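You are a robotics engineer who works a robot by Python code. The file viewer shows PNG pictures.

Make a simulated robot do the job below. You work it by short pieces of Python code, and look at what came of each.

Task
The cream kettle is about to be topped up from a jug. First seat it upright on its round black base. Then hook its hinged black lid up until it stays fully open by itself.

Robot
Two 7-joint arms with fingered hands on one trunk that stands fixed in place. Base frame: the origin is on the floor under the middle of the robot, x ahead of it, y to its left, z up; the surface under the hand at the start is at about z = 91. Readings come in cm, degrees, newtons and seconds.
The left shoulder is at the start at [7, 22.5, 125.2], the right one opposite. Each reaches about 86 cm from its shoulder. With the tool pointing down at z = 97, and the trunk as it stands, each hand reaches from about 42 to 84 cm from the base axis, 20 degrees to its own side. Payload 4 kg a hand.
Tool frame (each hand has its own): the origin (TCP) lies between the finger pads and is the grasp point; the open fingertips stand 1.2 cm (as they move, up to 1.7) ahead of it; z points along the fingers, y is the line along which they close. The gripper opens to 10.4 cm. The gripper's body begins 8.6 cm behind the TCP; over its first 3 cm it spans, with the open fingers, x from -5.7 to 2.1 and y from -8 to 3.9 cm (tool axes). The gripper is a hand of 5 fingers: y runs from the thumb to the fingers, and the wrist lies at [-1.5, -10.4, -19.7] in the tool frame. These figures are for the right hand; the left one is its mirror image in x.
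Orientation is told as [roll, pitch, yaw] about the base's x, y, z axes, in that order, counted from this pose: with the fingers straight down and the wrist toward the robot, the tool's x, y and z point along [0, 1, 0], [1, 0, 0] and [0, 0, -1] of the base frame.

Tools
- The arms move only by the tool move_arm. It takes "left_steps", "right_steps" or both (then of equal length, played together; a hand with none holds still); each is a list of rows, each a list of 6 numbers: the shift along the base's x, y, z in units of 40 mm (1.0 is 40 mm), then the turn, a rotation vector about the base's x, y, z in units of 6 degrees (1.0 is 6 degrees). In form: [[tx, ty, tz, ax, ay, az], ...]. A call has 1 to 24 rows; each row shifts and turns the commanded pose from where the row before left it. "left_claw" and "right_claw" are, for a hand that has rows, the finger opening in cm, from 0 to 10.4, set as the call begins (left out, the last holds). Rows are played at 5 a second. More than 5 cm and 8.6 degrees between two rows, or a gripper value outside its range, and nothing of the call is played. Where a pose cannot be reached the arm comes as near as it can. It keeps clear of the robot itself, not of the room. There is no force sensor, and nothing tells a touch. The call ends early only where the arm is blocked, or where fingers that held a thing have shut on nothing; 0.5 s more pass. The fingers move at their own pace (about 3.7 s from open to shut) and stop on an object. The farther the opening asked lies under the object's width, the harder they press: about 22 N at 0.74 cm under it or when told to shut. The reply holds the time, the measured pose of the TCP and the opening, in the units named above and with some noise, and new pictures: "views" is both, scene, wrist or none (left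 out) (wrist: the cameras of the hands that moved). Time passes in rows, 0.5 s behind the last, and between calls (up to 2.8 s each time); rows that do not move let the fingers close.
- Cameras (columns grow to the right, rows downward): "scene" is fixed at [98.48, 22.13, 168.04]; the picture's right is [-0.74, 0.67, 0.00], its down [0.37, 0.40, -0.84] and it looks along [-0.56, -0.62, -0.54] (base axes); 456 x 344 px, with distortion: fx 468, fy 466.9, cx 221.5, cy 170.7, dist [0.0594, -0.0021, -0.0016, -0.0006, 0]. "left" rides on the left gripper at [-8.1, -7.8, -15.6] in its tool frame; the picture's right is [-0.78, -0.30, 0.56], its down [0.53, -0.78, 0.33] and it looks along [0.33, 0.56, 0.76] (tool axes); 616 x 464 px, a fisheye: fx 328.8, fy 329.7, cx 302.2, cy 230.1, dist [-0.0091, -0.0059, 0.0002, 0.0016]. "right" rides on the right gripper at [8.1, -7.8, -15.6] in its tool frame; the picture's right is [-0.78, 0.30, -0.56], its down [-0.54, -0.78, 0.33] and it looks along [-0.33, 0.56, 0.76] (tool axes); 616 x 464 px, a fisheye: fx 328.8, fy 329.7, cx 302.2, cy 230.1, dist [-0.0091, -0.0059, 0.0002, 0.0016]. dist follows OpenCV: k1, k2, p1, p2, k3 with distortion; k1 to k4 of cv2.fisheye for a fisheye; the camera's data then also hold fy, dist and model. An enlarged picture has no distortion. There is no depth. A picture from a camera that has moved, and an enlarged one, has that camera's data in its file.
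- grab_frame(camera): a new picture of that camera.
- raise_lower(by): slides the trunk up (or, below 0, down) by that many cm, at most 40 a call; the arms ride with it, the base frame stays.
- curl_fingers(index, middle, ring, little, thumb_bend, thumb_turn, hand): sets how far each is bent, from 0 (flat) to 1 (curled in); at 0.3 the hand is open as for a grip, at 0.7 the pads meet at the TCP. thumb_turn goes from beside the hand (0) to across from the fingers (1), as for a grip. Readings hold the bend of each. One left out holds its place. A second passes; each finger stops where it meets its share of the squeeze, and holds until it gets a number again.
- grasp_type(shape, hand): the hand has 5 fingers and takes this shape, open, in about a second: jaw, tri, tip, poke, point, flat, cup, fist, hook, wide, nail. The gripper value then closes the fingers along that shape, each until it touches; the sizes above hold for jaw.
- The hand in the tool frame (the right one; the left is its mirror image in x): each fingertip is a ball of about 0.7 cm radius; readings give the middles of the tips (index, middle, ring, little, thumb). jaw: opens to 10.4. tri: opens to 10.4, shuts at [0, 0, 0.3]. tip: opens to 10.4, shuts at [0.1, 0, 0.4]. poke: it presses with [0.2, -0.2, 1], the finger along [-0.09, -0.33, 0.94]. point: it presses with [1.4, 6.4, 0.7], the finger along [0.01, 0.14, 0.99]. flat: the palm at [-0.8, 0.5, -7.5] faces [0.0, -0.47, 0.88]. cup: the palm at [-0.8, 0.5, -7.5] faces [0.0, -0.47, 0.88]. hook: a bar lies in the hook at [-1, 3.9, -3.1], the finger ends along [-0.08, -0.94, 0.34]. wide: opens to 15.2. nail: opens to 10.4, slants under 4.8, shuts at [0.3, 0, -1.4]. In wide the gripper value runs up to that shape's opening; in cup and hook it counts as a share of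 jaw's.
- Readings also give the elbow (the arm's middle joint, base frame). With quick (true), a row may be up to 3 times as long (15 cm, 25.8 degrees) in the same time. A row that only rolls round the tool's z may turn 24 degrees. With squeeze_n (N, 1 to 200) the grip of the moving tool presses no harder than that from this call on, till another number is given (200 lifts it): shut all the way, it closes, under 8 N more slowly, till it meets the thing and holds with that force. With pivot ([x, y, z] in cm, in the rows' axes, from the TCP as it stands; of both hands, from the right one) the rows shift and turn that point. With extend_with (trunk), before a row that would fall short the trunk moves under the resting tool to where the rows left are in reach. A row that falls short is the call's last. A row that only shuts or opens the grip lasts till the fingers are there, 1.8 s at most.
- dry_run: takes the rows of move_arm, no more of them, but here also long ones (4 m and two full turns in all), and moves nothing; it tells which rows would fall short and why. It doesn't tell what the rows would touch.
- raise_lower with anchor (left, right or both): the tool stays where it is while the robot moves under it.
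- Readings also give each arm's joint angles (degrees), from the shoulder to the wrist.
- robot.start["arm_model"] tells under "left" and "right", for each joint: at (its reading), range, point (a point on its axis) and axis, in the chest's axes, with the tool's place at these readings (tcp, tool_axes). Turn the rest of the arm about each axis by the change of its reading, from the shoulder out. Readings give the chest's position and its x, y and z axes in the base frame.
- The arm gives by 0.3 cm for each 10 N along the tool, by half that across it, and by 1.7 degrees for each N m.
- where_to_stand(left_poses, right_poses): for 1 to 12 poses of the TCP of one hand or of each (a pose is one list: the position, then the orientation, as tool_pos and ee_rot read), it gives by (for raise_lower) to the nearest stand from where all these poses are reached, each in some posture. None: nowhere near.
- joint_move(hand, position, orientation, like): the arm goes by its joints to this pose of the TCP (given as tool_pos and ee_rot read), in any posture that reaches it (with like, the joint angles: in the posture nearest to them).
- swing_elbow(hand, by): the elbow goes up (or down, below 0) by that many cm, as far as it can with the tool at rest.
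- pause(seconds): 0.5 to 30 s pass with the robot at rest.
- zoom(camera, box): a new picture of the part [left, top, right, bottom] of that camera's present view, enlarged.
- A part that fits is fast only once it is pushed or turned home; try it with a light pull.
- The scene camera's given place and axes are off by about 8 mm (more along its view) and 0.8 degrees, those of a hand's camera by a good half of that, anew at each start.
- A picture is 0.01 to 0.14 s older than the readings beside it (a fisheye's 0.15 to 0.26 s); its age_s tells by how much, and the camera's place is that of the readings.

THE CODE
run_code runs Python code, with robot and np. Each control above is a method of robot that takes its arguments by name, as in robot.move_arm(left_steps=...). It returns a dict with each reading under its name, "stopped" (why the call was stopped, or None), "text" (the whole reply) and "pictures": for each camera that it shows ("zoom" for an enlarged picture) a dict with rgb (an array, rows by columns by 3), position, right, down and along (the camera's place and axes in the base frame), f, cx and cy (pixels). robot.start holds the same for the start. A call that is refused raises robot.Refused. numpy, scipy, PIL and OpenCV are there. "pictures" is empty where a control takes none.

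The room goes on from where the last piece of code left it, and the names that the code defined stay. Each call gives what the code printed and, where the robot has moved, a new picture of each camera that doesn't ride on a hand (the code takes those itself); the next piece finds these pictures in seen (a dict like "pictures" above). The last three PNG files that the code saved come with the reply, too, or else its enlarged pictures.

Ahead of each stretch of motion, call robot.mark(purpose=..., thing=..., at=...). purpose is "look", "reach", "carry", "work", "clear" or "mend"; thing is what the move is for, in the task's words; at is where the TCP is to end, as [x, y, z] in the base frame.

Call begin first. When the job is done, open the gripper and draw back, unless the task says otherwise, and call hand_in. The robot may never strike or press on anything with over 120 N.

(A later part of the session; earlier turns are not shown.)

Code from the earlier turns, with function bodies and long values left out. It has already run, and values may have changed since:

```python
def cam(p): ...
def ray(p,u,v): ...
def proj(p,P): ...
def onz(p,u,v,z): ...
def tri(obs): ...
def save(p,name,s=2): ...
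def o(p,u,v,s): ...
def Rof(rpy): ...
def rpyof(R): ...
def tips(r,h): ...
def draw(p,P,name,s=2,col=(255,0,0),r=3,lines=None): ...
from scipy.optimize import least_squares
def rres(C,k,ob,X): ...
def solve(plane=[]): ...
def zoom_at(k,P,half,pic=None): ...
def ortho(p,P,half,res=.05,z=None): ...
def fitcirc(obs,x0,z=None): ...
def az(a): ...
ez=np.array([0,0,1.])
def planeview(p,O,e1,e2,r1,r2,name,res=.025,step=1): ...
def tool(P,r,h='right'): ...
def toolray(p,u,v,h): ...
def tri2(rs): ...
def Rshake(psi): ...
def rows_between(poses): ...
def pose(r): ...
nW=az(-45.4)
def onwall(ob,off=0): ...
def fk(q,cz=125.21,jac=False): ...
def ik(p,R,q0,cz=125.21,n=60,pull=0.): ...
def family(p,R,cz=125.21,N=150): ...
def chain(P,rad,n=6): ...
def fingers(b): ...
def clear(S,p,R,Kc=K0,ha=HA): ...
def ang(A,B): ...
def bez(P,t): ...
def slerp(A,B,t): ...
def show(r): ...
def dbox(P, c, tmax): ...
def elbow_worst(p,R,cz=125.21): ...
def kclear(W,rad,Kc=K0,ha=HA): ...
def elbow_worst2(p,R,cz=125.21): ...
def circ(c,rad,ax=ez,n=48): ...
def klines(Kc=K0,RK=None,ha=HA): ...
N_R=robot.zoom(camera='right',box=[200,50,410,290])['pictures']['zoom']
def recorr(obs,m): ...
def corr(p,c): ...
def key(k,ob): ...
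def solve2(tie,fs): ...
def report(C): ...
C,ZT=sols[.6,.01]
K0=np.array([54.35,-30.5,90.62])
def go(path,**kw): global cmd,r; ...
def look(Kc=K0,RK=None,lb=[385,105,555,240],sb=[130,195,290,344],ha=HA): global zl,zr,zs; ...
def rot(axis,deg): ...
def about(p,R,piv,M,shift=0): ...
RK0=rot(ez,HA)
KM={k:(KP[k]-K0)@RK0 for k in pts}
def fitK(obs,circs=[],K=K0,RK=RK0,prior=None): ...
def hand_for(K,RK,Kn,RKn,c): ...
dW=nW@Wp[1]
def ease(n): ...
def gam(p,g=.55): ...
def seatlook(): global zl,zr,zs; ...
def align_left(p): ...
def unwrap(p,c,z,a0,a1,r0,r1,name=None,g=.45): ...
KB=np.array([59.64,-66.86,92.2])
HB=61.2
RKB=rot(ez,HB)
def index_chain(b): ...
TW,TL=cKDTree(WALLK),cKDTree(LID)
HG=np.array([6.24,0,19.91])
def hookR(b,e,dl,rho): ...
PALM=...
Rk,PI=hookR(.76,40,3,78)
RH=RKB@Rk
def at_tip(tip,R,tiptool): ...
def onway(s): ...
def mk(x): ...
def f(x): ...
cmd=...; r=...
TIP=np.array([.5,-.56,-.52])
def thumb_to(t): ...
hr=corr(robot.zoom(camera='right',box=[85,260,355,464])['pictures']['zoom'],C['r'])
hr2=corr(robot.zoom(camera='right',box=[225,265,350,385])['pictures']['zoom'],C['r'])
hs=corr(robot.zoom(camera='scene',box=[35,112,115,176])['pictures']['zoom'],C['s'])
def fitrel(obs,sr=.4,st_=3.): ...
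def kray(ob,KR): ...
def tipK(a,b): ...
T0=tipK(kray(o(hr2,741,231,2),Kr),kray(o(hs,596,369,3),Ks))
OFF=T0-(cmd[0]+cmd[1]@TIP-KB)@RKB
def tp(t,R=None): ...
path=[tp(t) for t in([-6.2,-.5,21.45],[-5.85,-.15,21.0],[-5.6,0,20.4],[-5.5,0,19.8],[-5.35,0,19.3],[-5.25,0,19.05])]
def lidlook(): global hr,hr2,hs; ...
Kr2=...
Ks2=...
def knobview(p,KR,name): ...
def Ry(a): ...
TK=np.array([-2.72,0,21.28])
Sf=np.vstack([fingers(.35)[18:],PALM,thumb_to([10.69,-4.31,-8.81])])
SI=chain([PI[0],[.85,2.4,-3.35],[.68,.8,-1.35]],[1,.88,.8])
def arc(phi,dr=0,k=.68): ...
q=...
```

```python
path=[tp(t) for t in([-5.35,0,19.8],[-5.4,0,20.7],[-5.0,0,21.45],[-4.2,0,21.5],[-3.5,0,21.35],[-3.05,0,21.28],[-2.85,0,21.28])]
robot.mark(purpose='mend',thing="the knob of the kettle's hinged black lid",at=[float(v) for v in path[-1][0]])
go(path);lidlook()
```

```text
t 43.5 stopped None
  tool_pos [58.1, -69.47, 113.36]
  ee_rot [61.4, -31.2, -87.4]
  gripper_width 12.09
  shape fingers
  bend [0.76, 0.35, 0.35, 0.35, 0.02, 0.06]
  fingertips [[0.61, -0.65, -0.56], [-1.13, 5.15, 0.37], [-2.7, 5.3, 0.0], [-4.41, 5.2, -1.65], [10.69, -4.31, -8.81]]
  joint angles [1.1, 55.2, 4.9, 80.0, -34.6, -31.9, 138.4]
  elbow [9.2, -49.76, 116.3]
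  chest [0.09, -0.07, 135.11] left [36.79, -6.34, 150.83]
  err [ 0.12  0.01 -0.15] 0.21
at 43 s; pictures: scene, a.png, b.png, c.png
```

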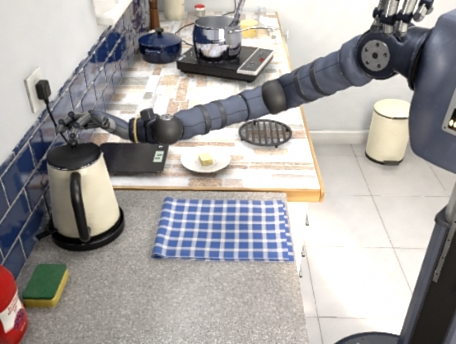

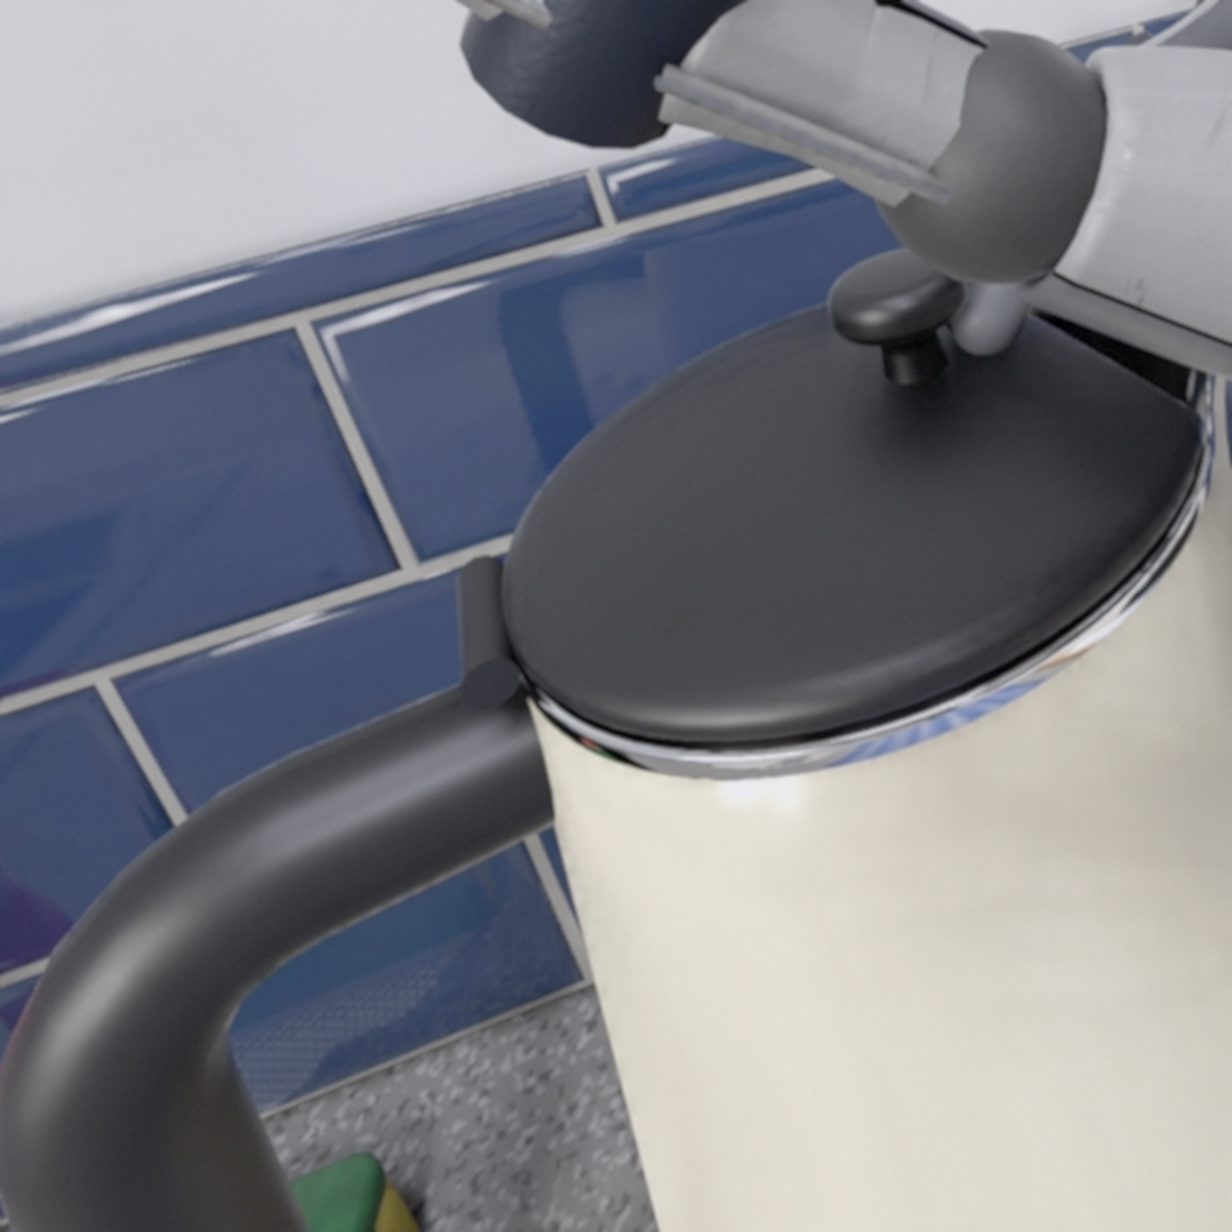

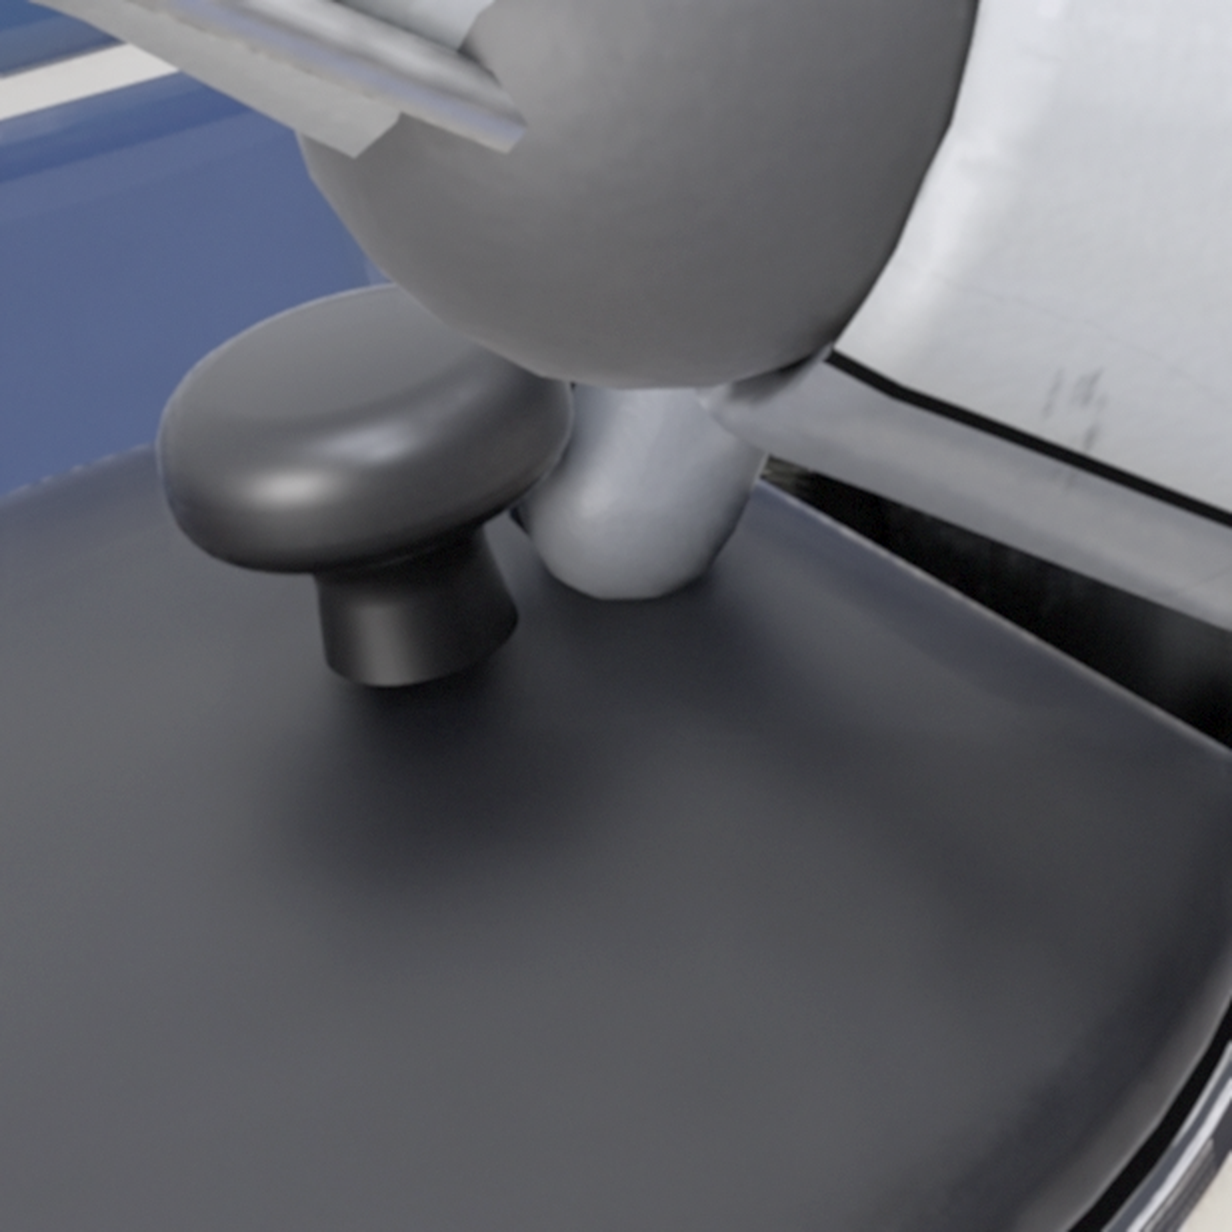

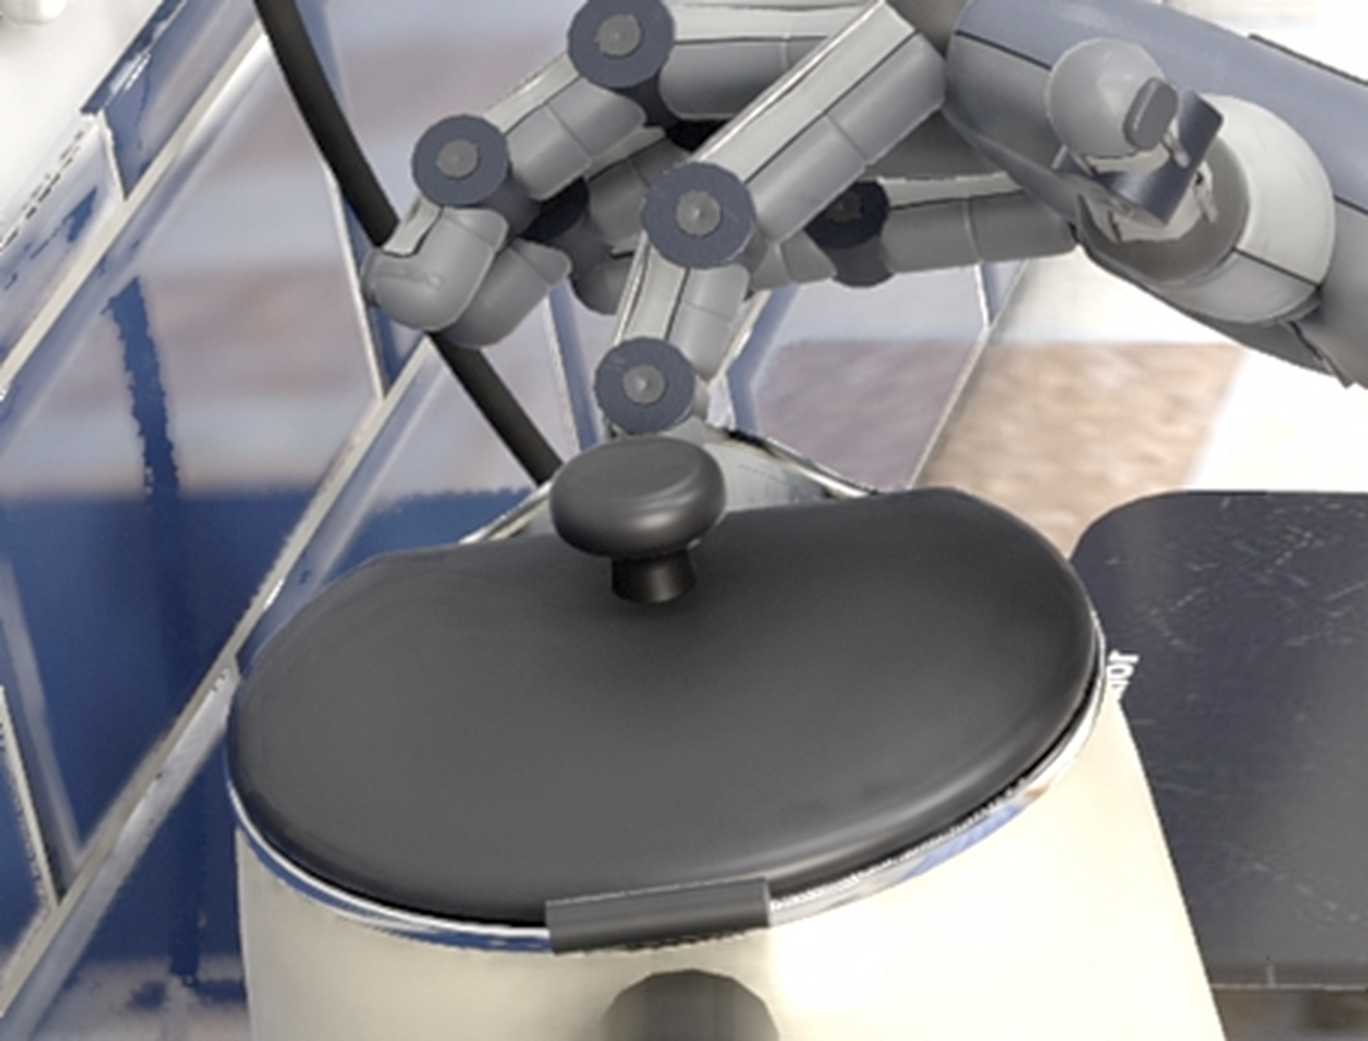

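```python
Kr3=fitrel([(KM['h1'],o(hr,492,682,2),.05),(KM['h2'],o(hr,481,577,2),.08),(KM['A'],o(hr,1202,426,2),.08),(KM['knob']-.38*ez,o(hr2,365,425,2),.06),(np.array([-1.26,0,20.72]),o(hr2,421,638,2),.06)])
T2=tipK(kray(o(hr2,629,489,2),Kr3),kray(o(hs,596+67,369+135,3),Ks2))
OFF=T2-(cmd[0]+cmd[1]@TIP-KB)@RKB;print(OFF)
if np.linalg.norm(T2-TK)<.4:
    TK=np.array([T2[0]+.15,0.03,21.28])
    path=[tp(*arc(a)) for a in(1.5,4.5,9,14,20,26,32,38,44,48,50)]
    robot.mark(purpose='work',thing="the kettle's hinged black lid",at=[float(v) for v in tp(*arc(105))[0]])
    go(path)
    def lidlook2():
        global hr,hs,hl
        hr=corr(robot.zoom(camera='right',box=[190,255,400,464])['pictures']['zoom'],C['r']);save(gam(hr,.7),'a.png',2)
        hl=corr(robot.zoom(camera='left',box=[560,55,616,125])['pictures']['zoom'],C['l']);save(gam(hl,.7),'b.png',2)
        hs=corr(robot.zoom(camera='scene',box=[20,90,130,180])['pictures']['zoom'],C['s']);save(gam(hs,.7),'c.png',3)
    lidlook2()
```

```text
fit [-0.24  0.43 -0.06 -0.02 -0.14 -0.12] 1.62
tip in kettle frame [-2.73  0.18 21.22] 0.01709646473744624
[-0.24 -0.63 -0.39]
t 46.1 stopped None
  tool_pos [60.24, -65.89, 120.14]
  ee_rot [28.9, -56.5, -64.0]
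  gripper_width 12.06
  shape fingers
  bend [0.77, 0.35, 0.35, 0.35, 0.02, 0.06]
  fingertips [[0.52, -0.9, -0.67], [-1.13, 5.15, 0.37], [-2.7, 5.3, 0.0], [-4.41, 5.2, -1.65], [10.69, -4.31, -8.81]]
  joint angles [8.0, 66.2, -9.2, 88.8, -34.0, -44.3, 113.7]
  elbow [10.86, -52.81, 122.08]
  chest [0.08, -0.09, 135.15] left [36.77, -6.37, 150.83]
  err [ 0.06 -0.1  -0.09] 0.4
at 46 s; pictures: scene, a.png, b.png, c.png
```

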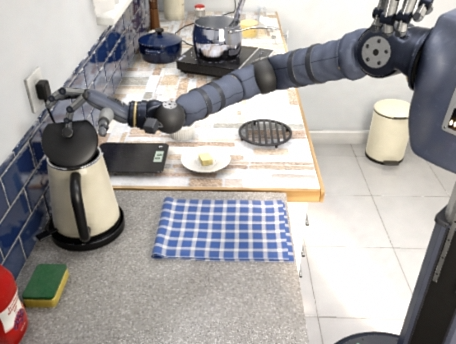

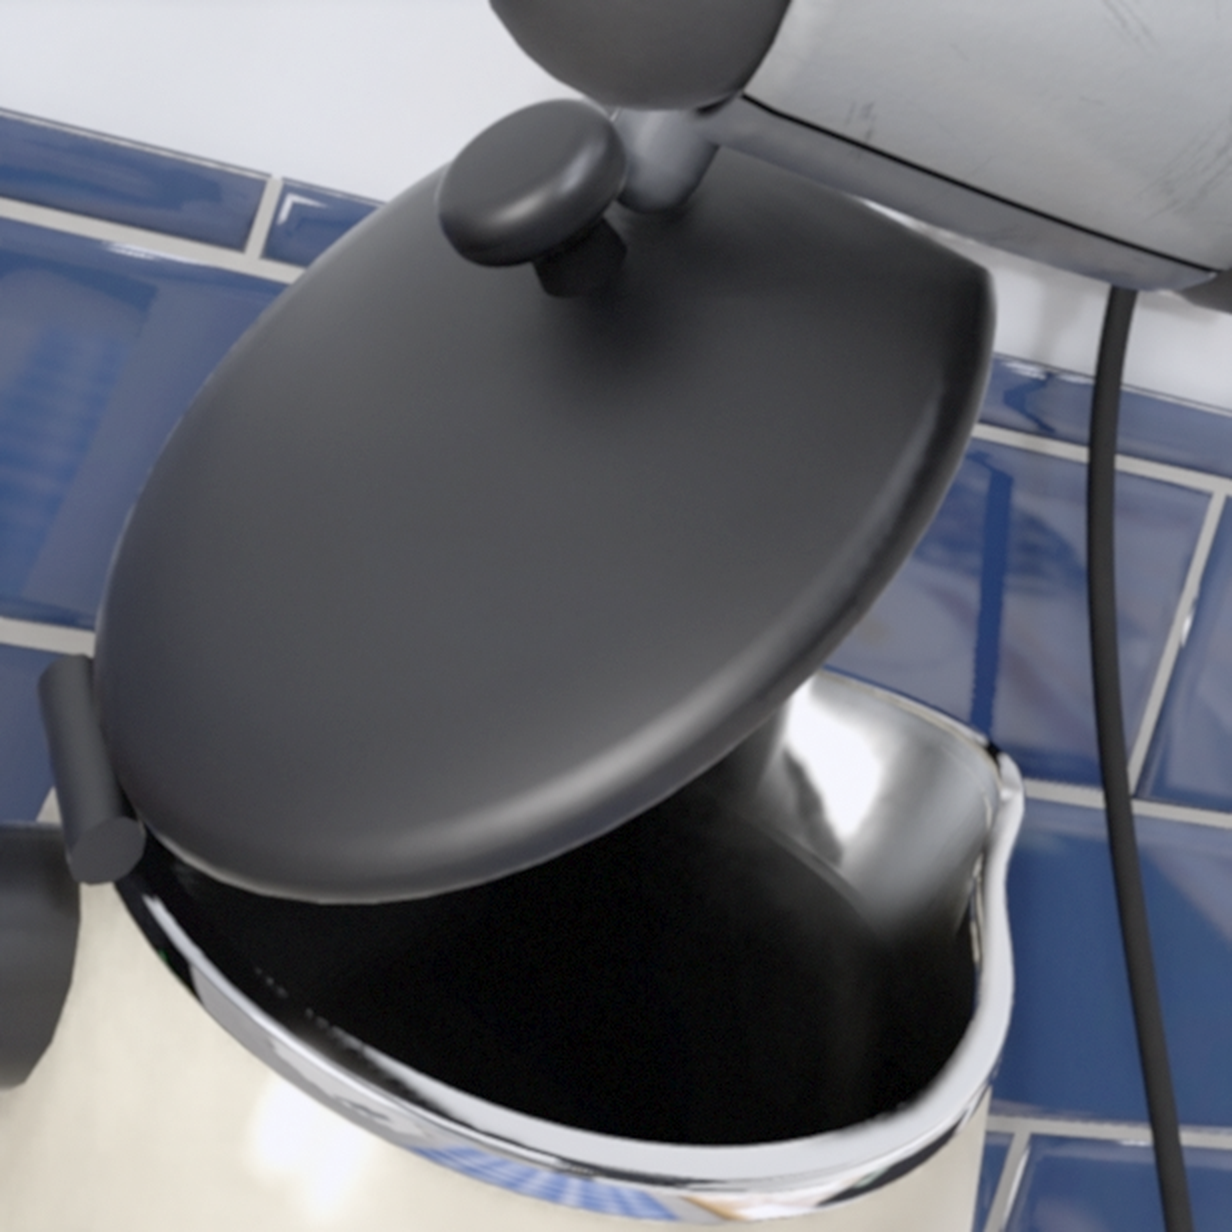

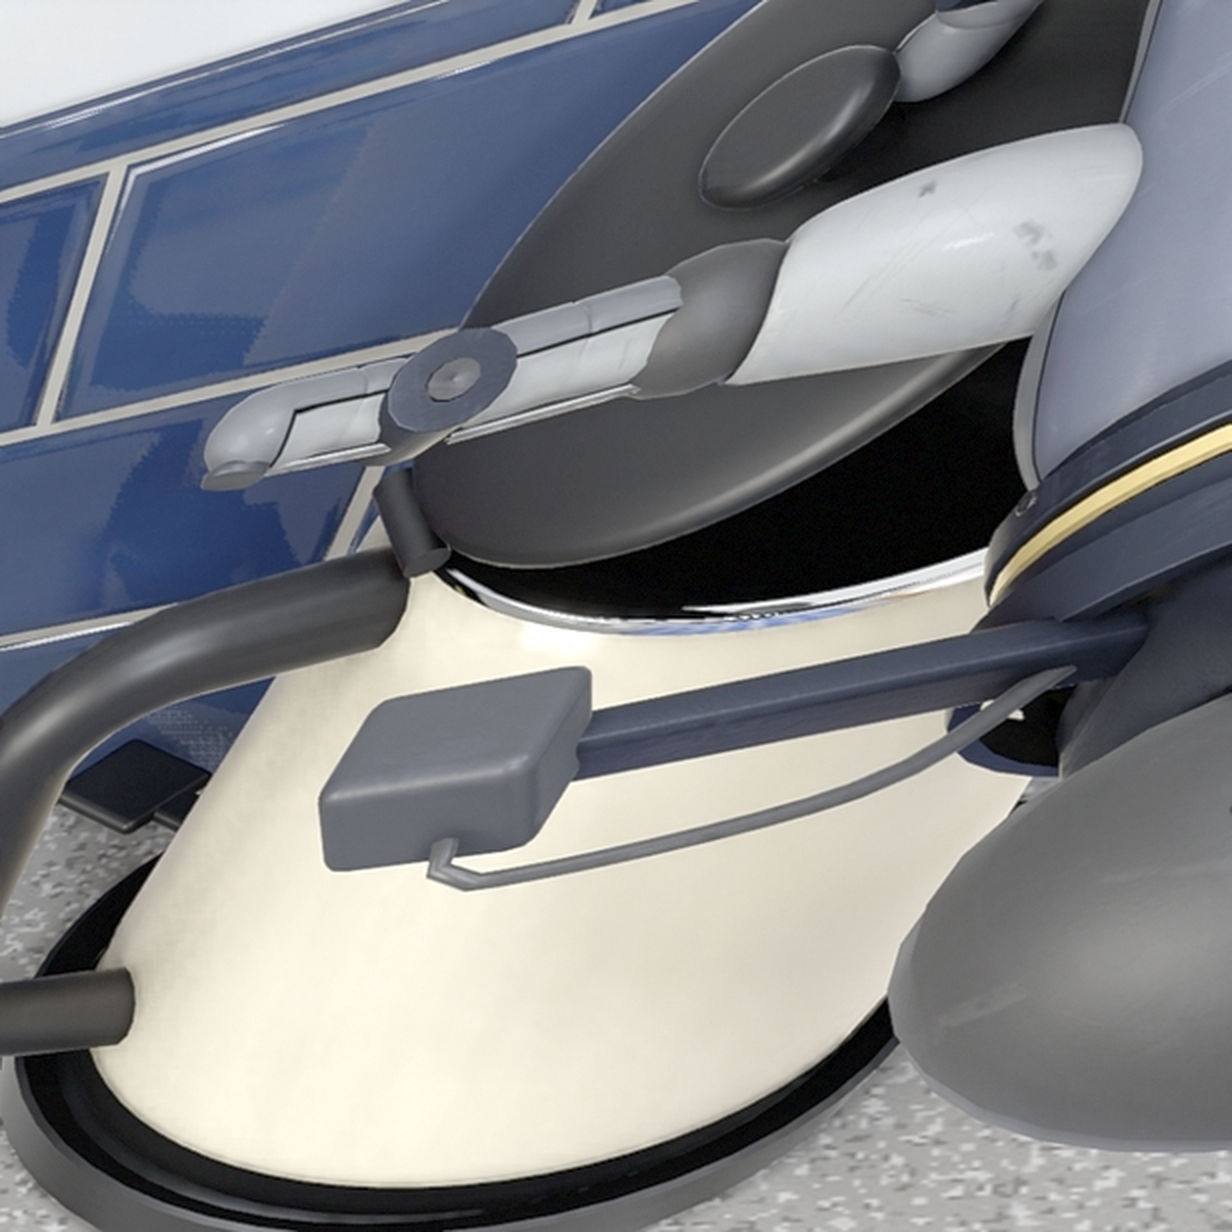

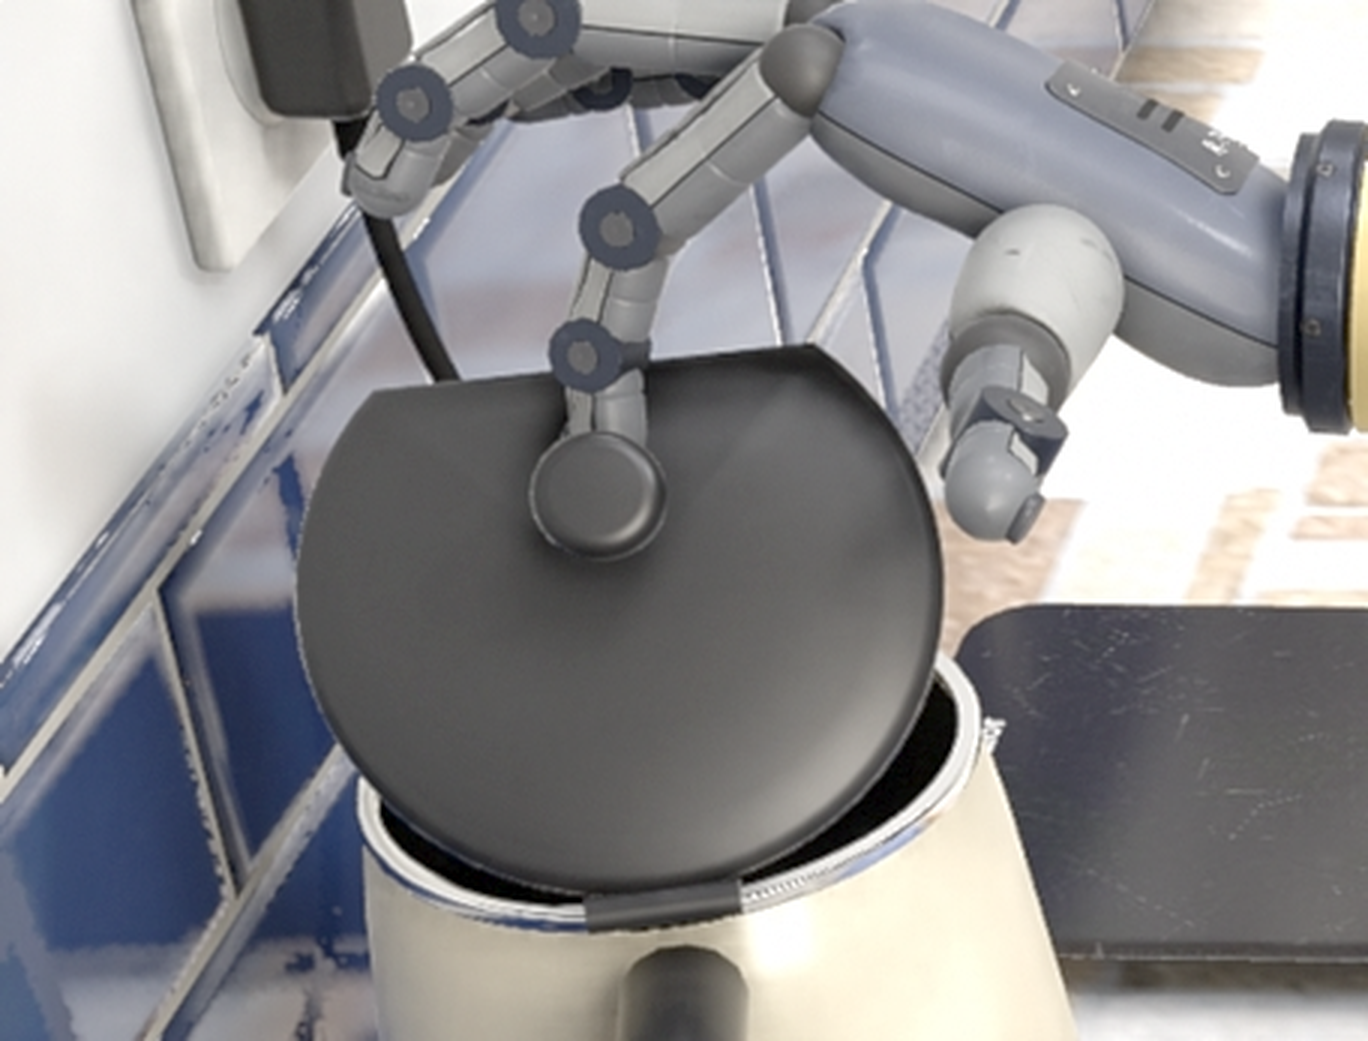

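```python
def lidangle(ob,X=None,KR=None):
    oo,d=kray(ob,KR or Ks2);X=KM['knob'] if X is None else X
    ph=np.arange(0,150,.1);P=np.array([HG+Ry(a)@(X-HG) for a in ph]);e=np.linalg.norm(np.cross(P-oo,d),axis=1);i=e.argmin();return round(ph[i],1),round(e[i],2)
print('angle now',lidangle(o(hs,596,494,3)),'hinge',kray(o(hs,662,904,3),Ks2)[0]+kray(o(hs,662,904,3),Ks2)[1]*np.linalg.norm(HG-kray(o(hs,662,904,3),Ks2)[0]))
path=[tp(*arc(a,dr=.08*(a-50)/45)) for a in(52.5,57,63,69,75,81,86.5,91,94,95)]
robot.mark(purpose='work',thing="the kettle's hinged black lid",at=[float(v) for v in path[-1][0]])
go(path);lidlook2()
hl=corr(robot.zoom(camera='left',box=[545,35,616,125])['pictures']['zoom'],C['l']);save(gam(hl,.7),'b.png',2)
```

```text
angle now (np.float64(53.5), np.float64(0.03)) hinge [ 6.22 -0.07 19.96]
t 48.6 stopped None
  tool_pos [63.53, -59.71, 121.76]
  ee_rot [-32.7, -61.8, -9.9]
  gripper_width 12.09
  shape fingers
  bend [0.76, 0.35, 0.35, 0.35, 0.02, 0.06]
  fingertips [[0.48, -0.72, -0.68], [-1.13, 5.15, 0.37], [-2.7, 5.3, 0.0], [-4.41, 5.07, -1.54], [10.69, -4.31, -8.81]]
  joint angles [21.9, 63.4, -24.5, 91.5, -40.4, -49.2, 84.9]
  elbow [14.29, -51.59, 121.41]
  chest [0.02, -0.27, 135.02] left [36.76, -6.57, 150.74]
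  err [0.02 0.03 0.1 ] 0.2
at 49 s; pictures: scene, a.png, c.png, b.png
```

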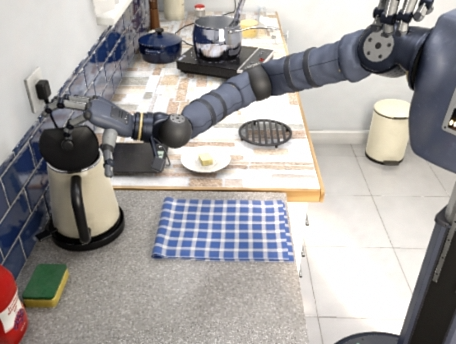

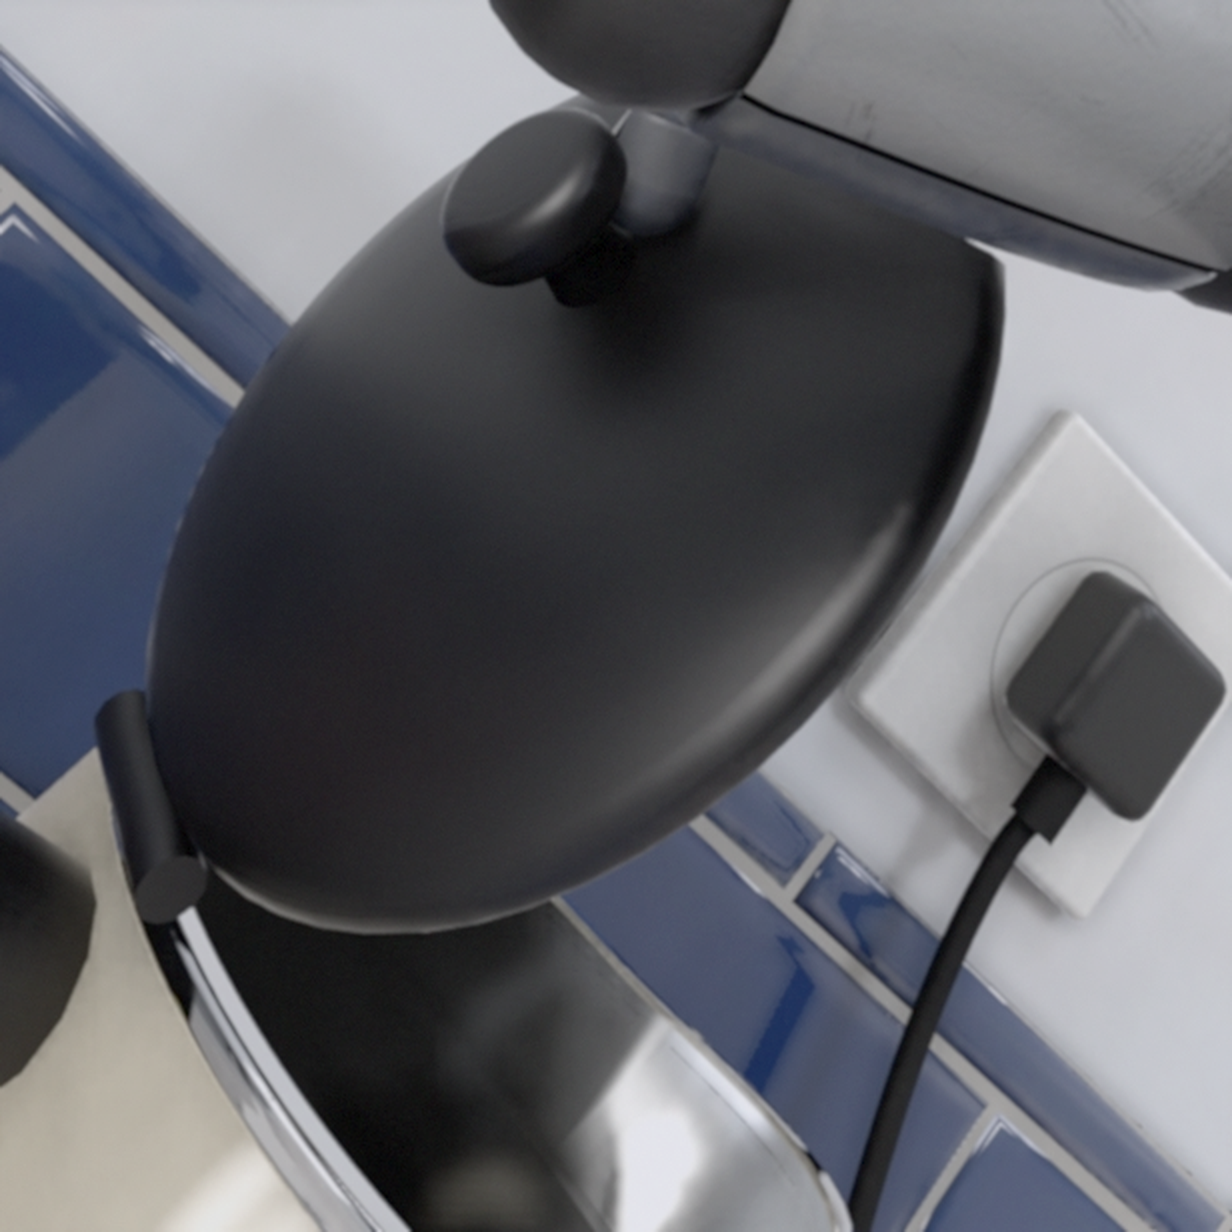

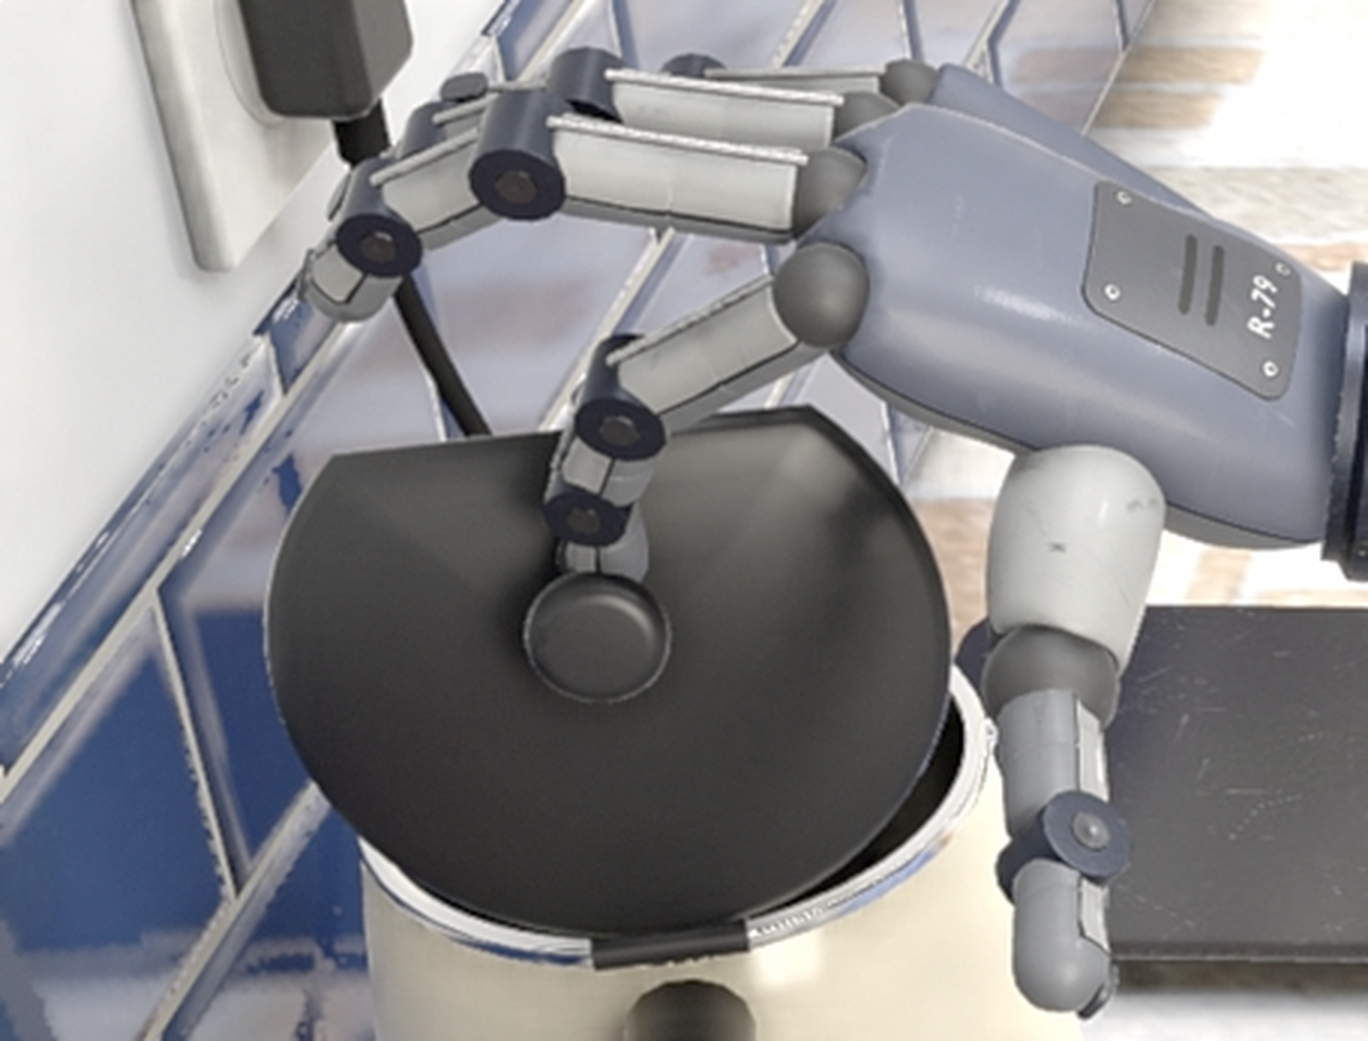

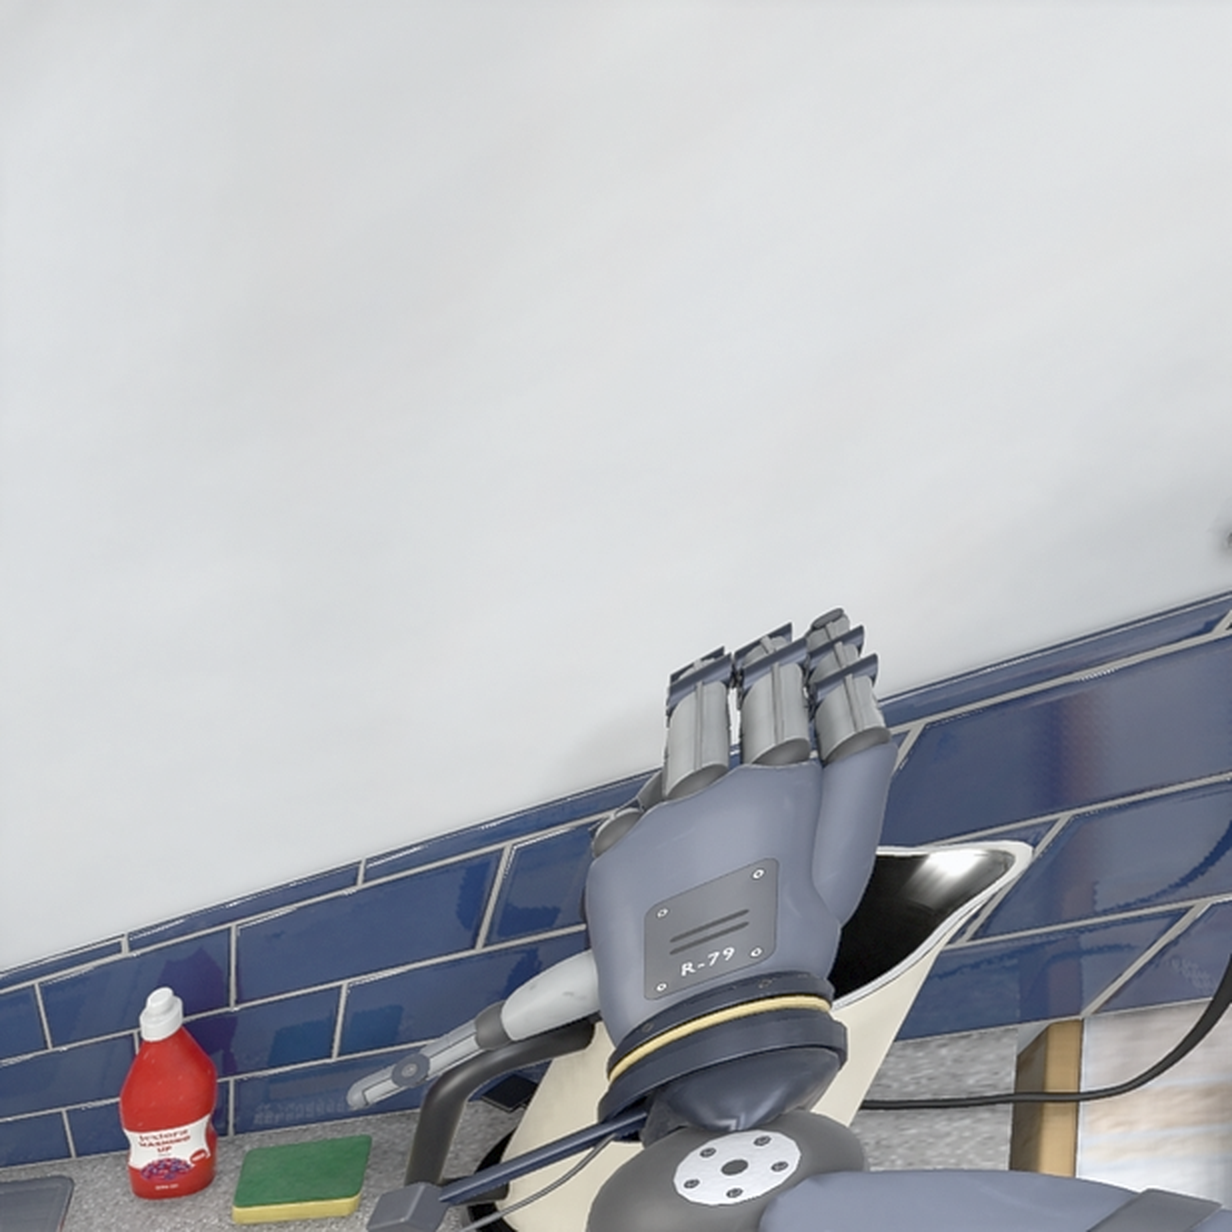

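```python
K_s,R_s=Ks2
def model(tilt,phi,dl=0):
    M=Ry(tilt);e=np.array([7.7,0,0])
    return (lambda X:e+M@(X-e)+[0,dl,0]),(lambda X:e+M@(HG+Ry(phi)@(X-HG)-e)+[0,dl,0])
def fitlid(sb,sl,rb=[],rl=[],x0=(0,90)):
    def f(x):
        B,L=model(x[0],x[1],x[5]);res=[x[5]*.2]
        for F,ob in[(B,sb),(L,sl)]:
            for k,q in ob: oo,d=kray(q,Ks2);res+=list(np.cross(F(KM[k])-oo,d))
        for F,ob in[(B,rb),(L,rl)]:
            for k,q in ob: oo,d=kray(q,Kr3);res+=list(np.cross(F(KM[k])-oo-x[2:5],d))
        return res+list(x[2:5]*.02)
    s=least_squares(f,[*x0,0,0,0,0]);print('tilt, lid angle, cam shift, side',s.x,np.abs(s.fun).max().round(2));return s.x
x=fitlid([('h1',o(hs,748,934,3)),('h2',o(hs,593,954,3))],[('A',o(hs,806,404,3)),('B',o(hs,330,455,3)),('knob',o(hs,598,645,3))],
 [('h1',o(hr,171,889,2)),('h2',o(hr,122,714,2))],[('knob',o(hr,510,178,2)),('A',o(hr,1003,262,2))])
zs=corr(robot.zoom(camera='scene',box=[25,120,145,260])['pictures']['zoom'],C['s']);save(gam(zs,.6),'a.png',3)
hr2=corr(robot.zoom(camera='right',box=[260,255,350,330])['pictures']['zoom'],C['r']);save(gam(hr2,.45),'b.png',2)
z=robot.zoom(camera='scene',box=[32,108,108,165])['pictures']['zoom'];save(gam(z,.5),'c.png',3)
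```

```text
tilt, lid angle, cam shift, side [ 3.94 81.92  0.25  0.05 -0.18  0.14] 0.13
at 49 s; pictures: a.png, b.png, c.png
```

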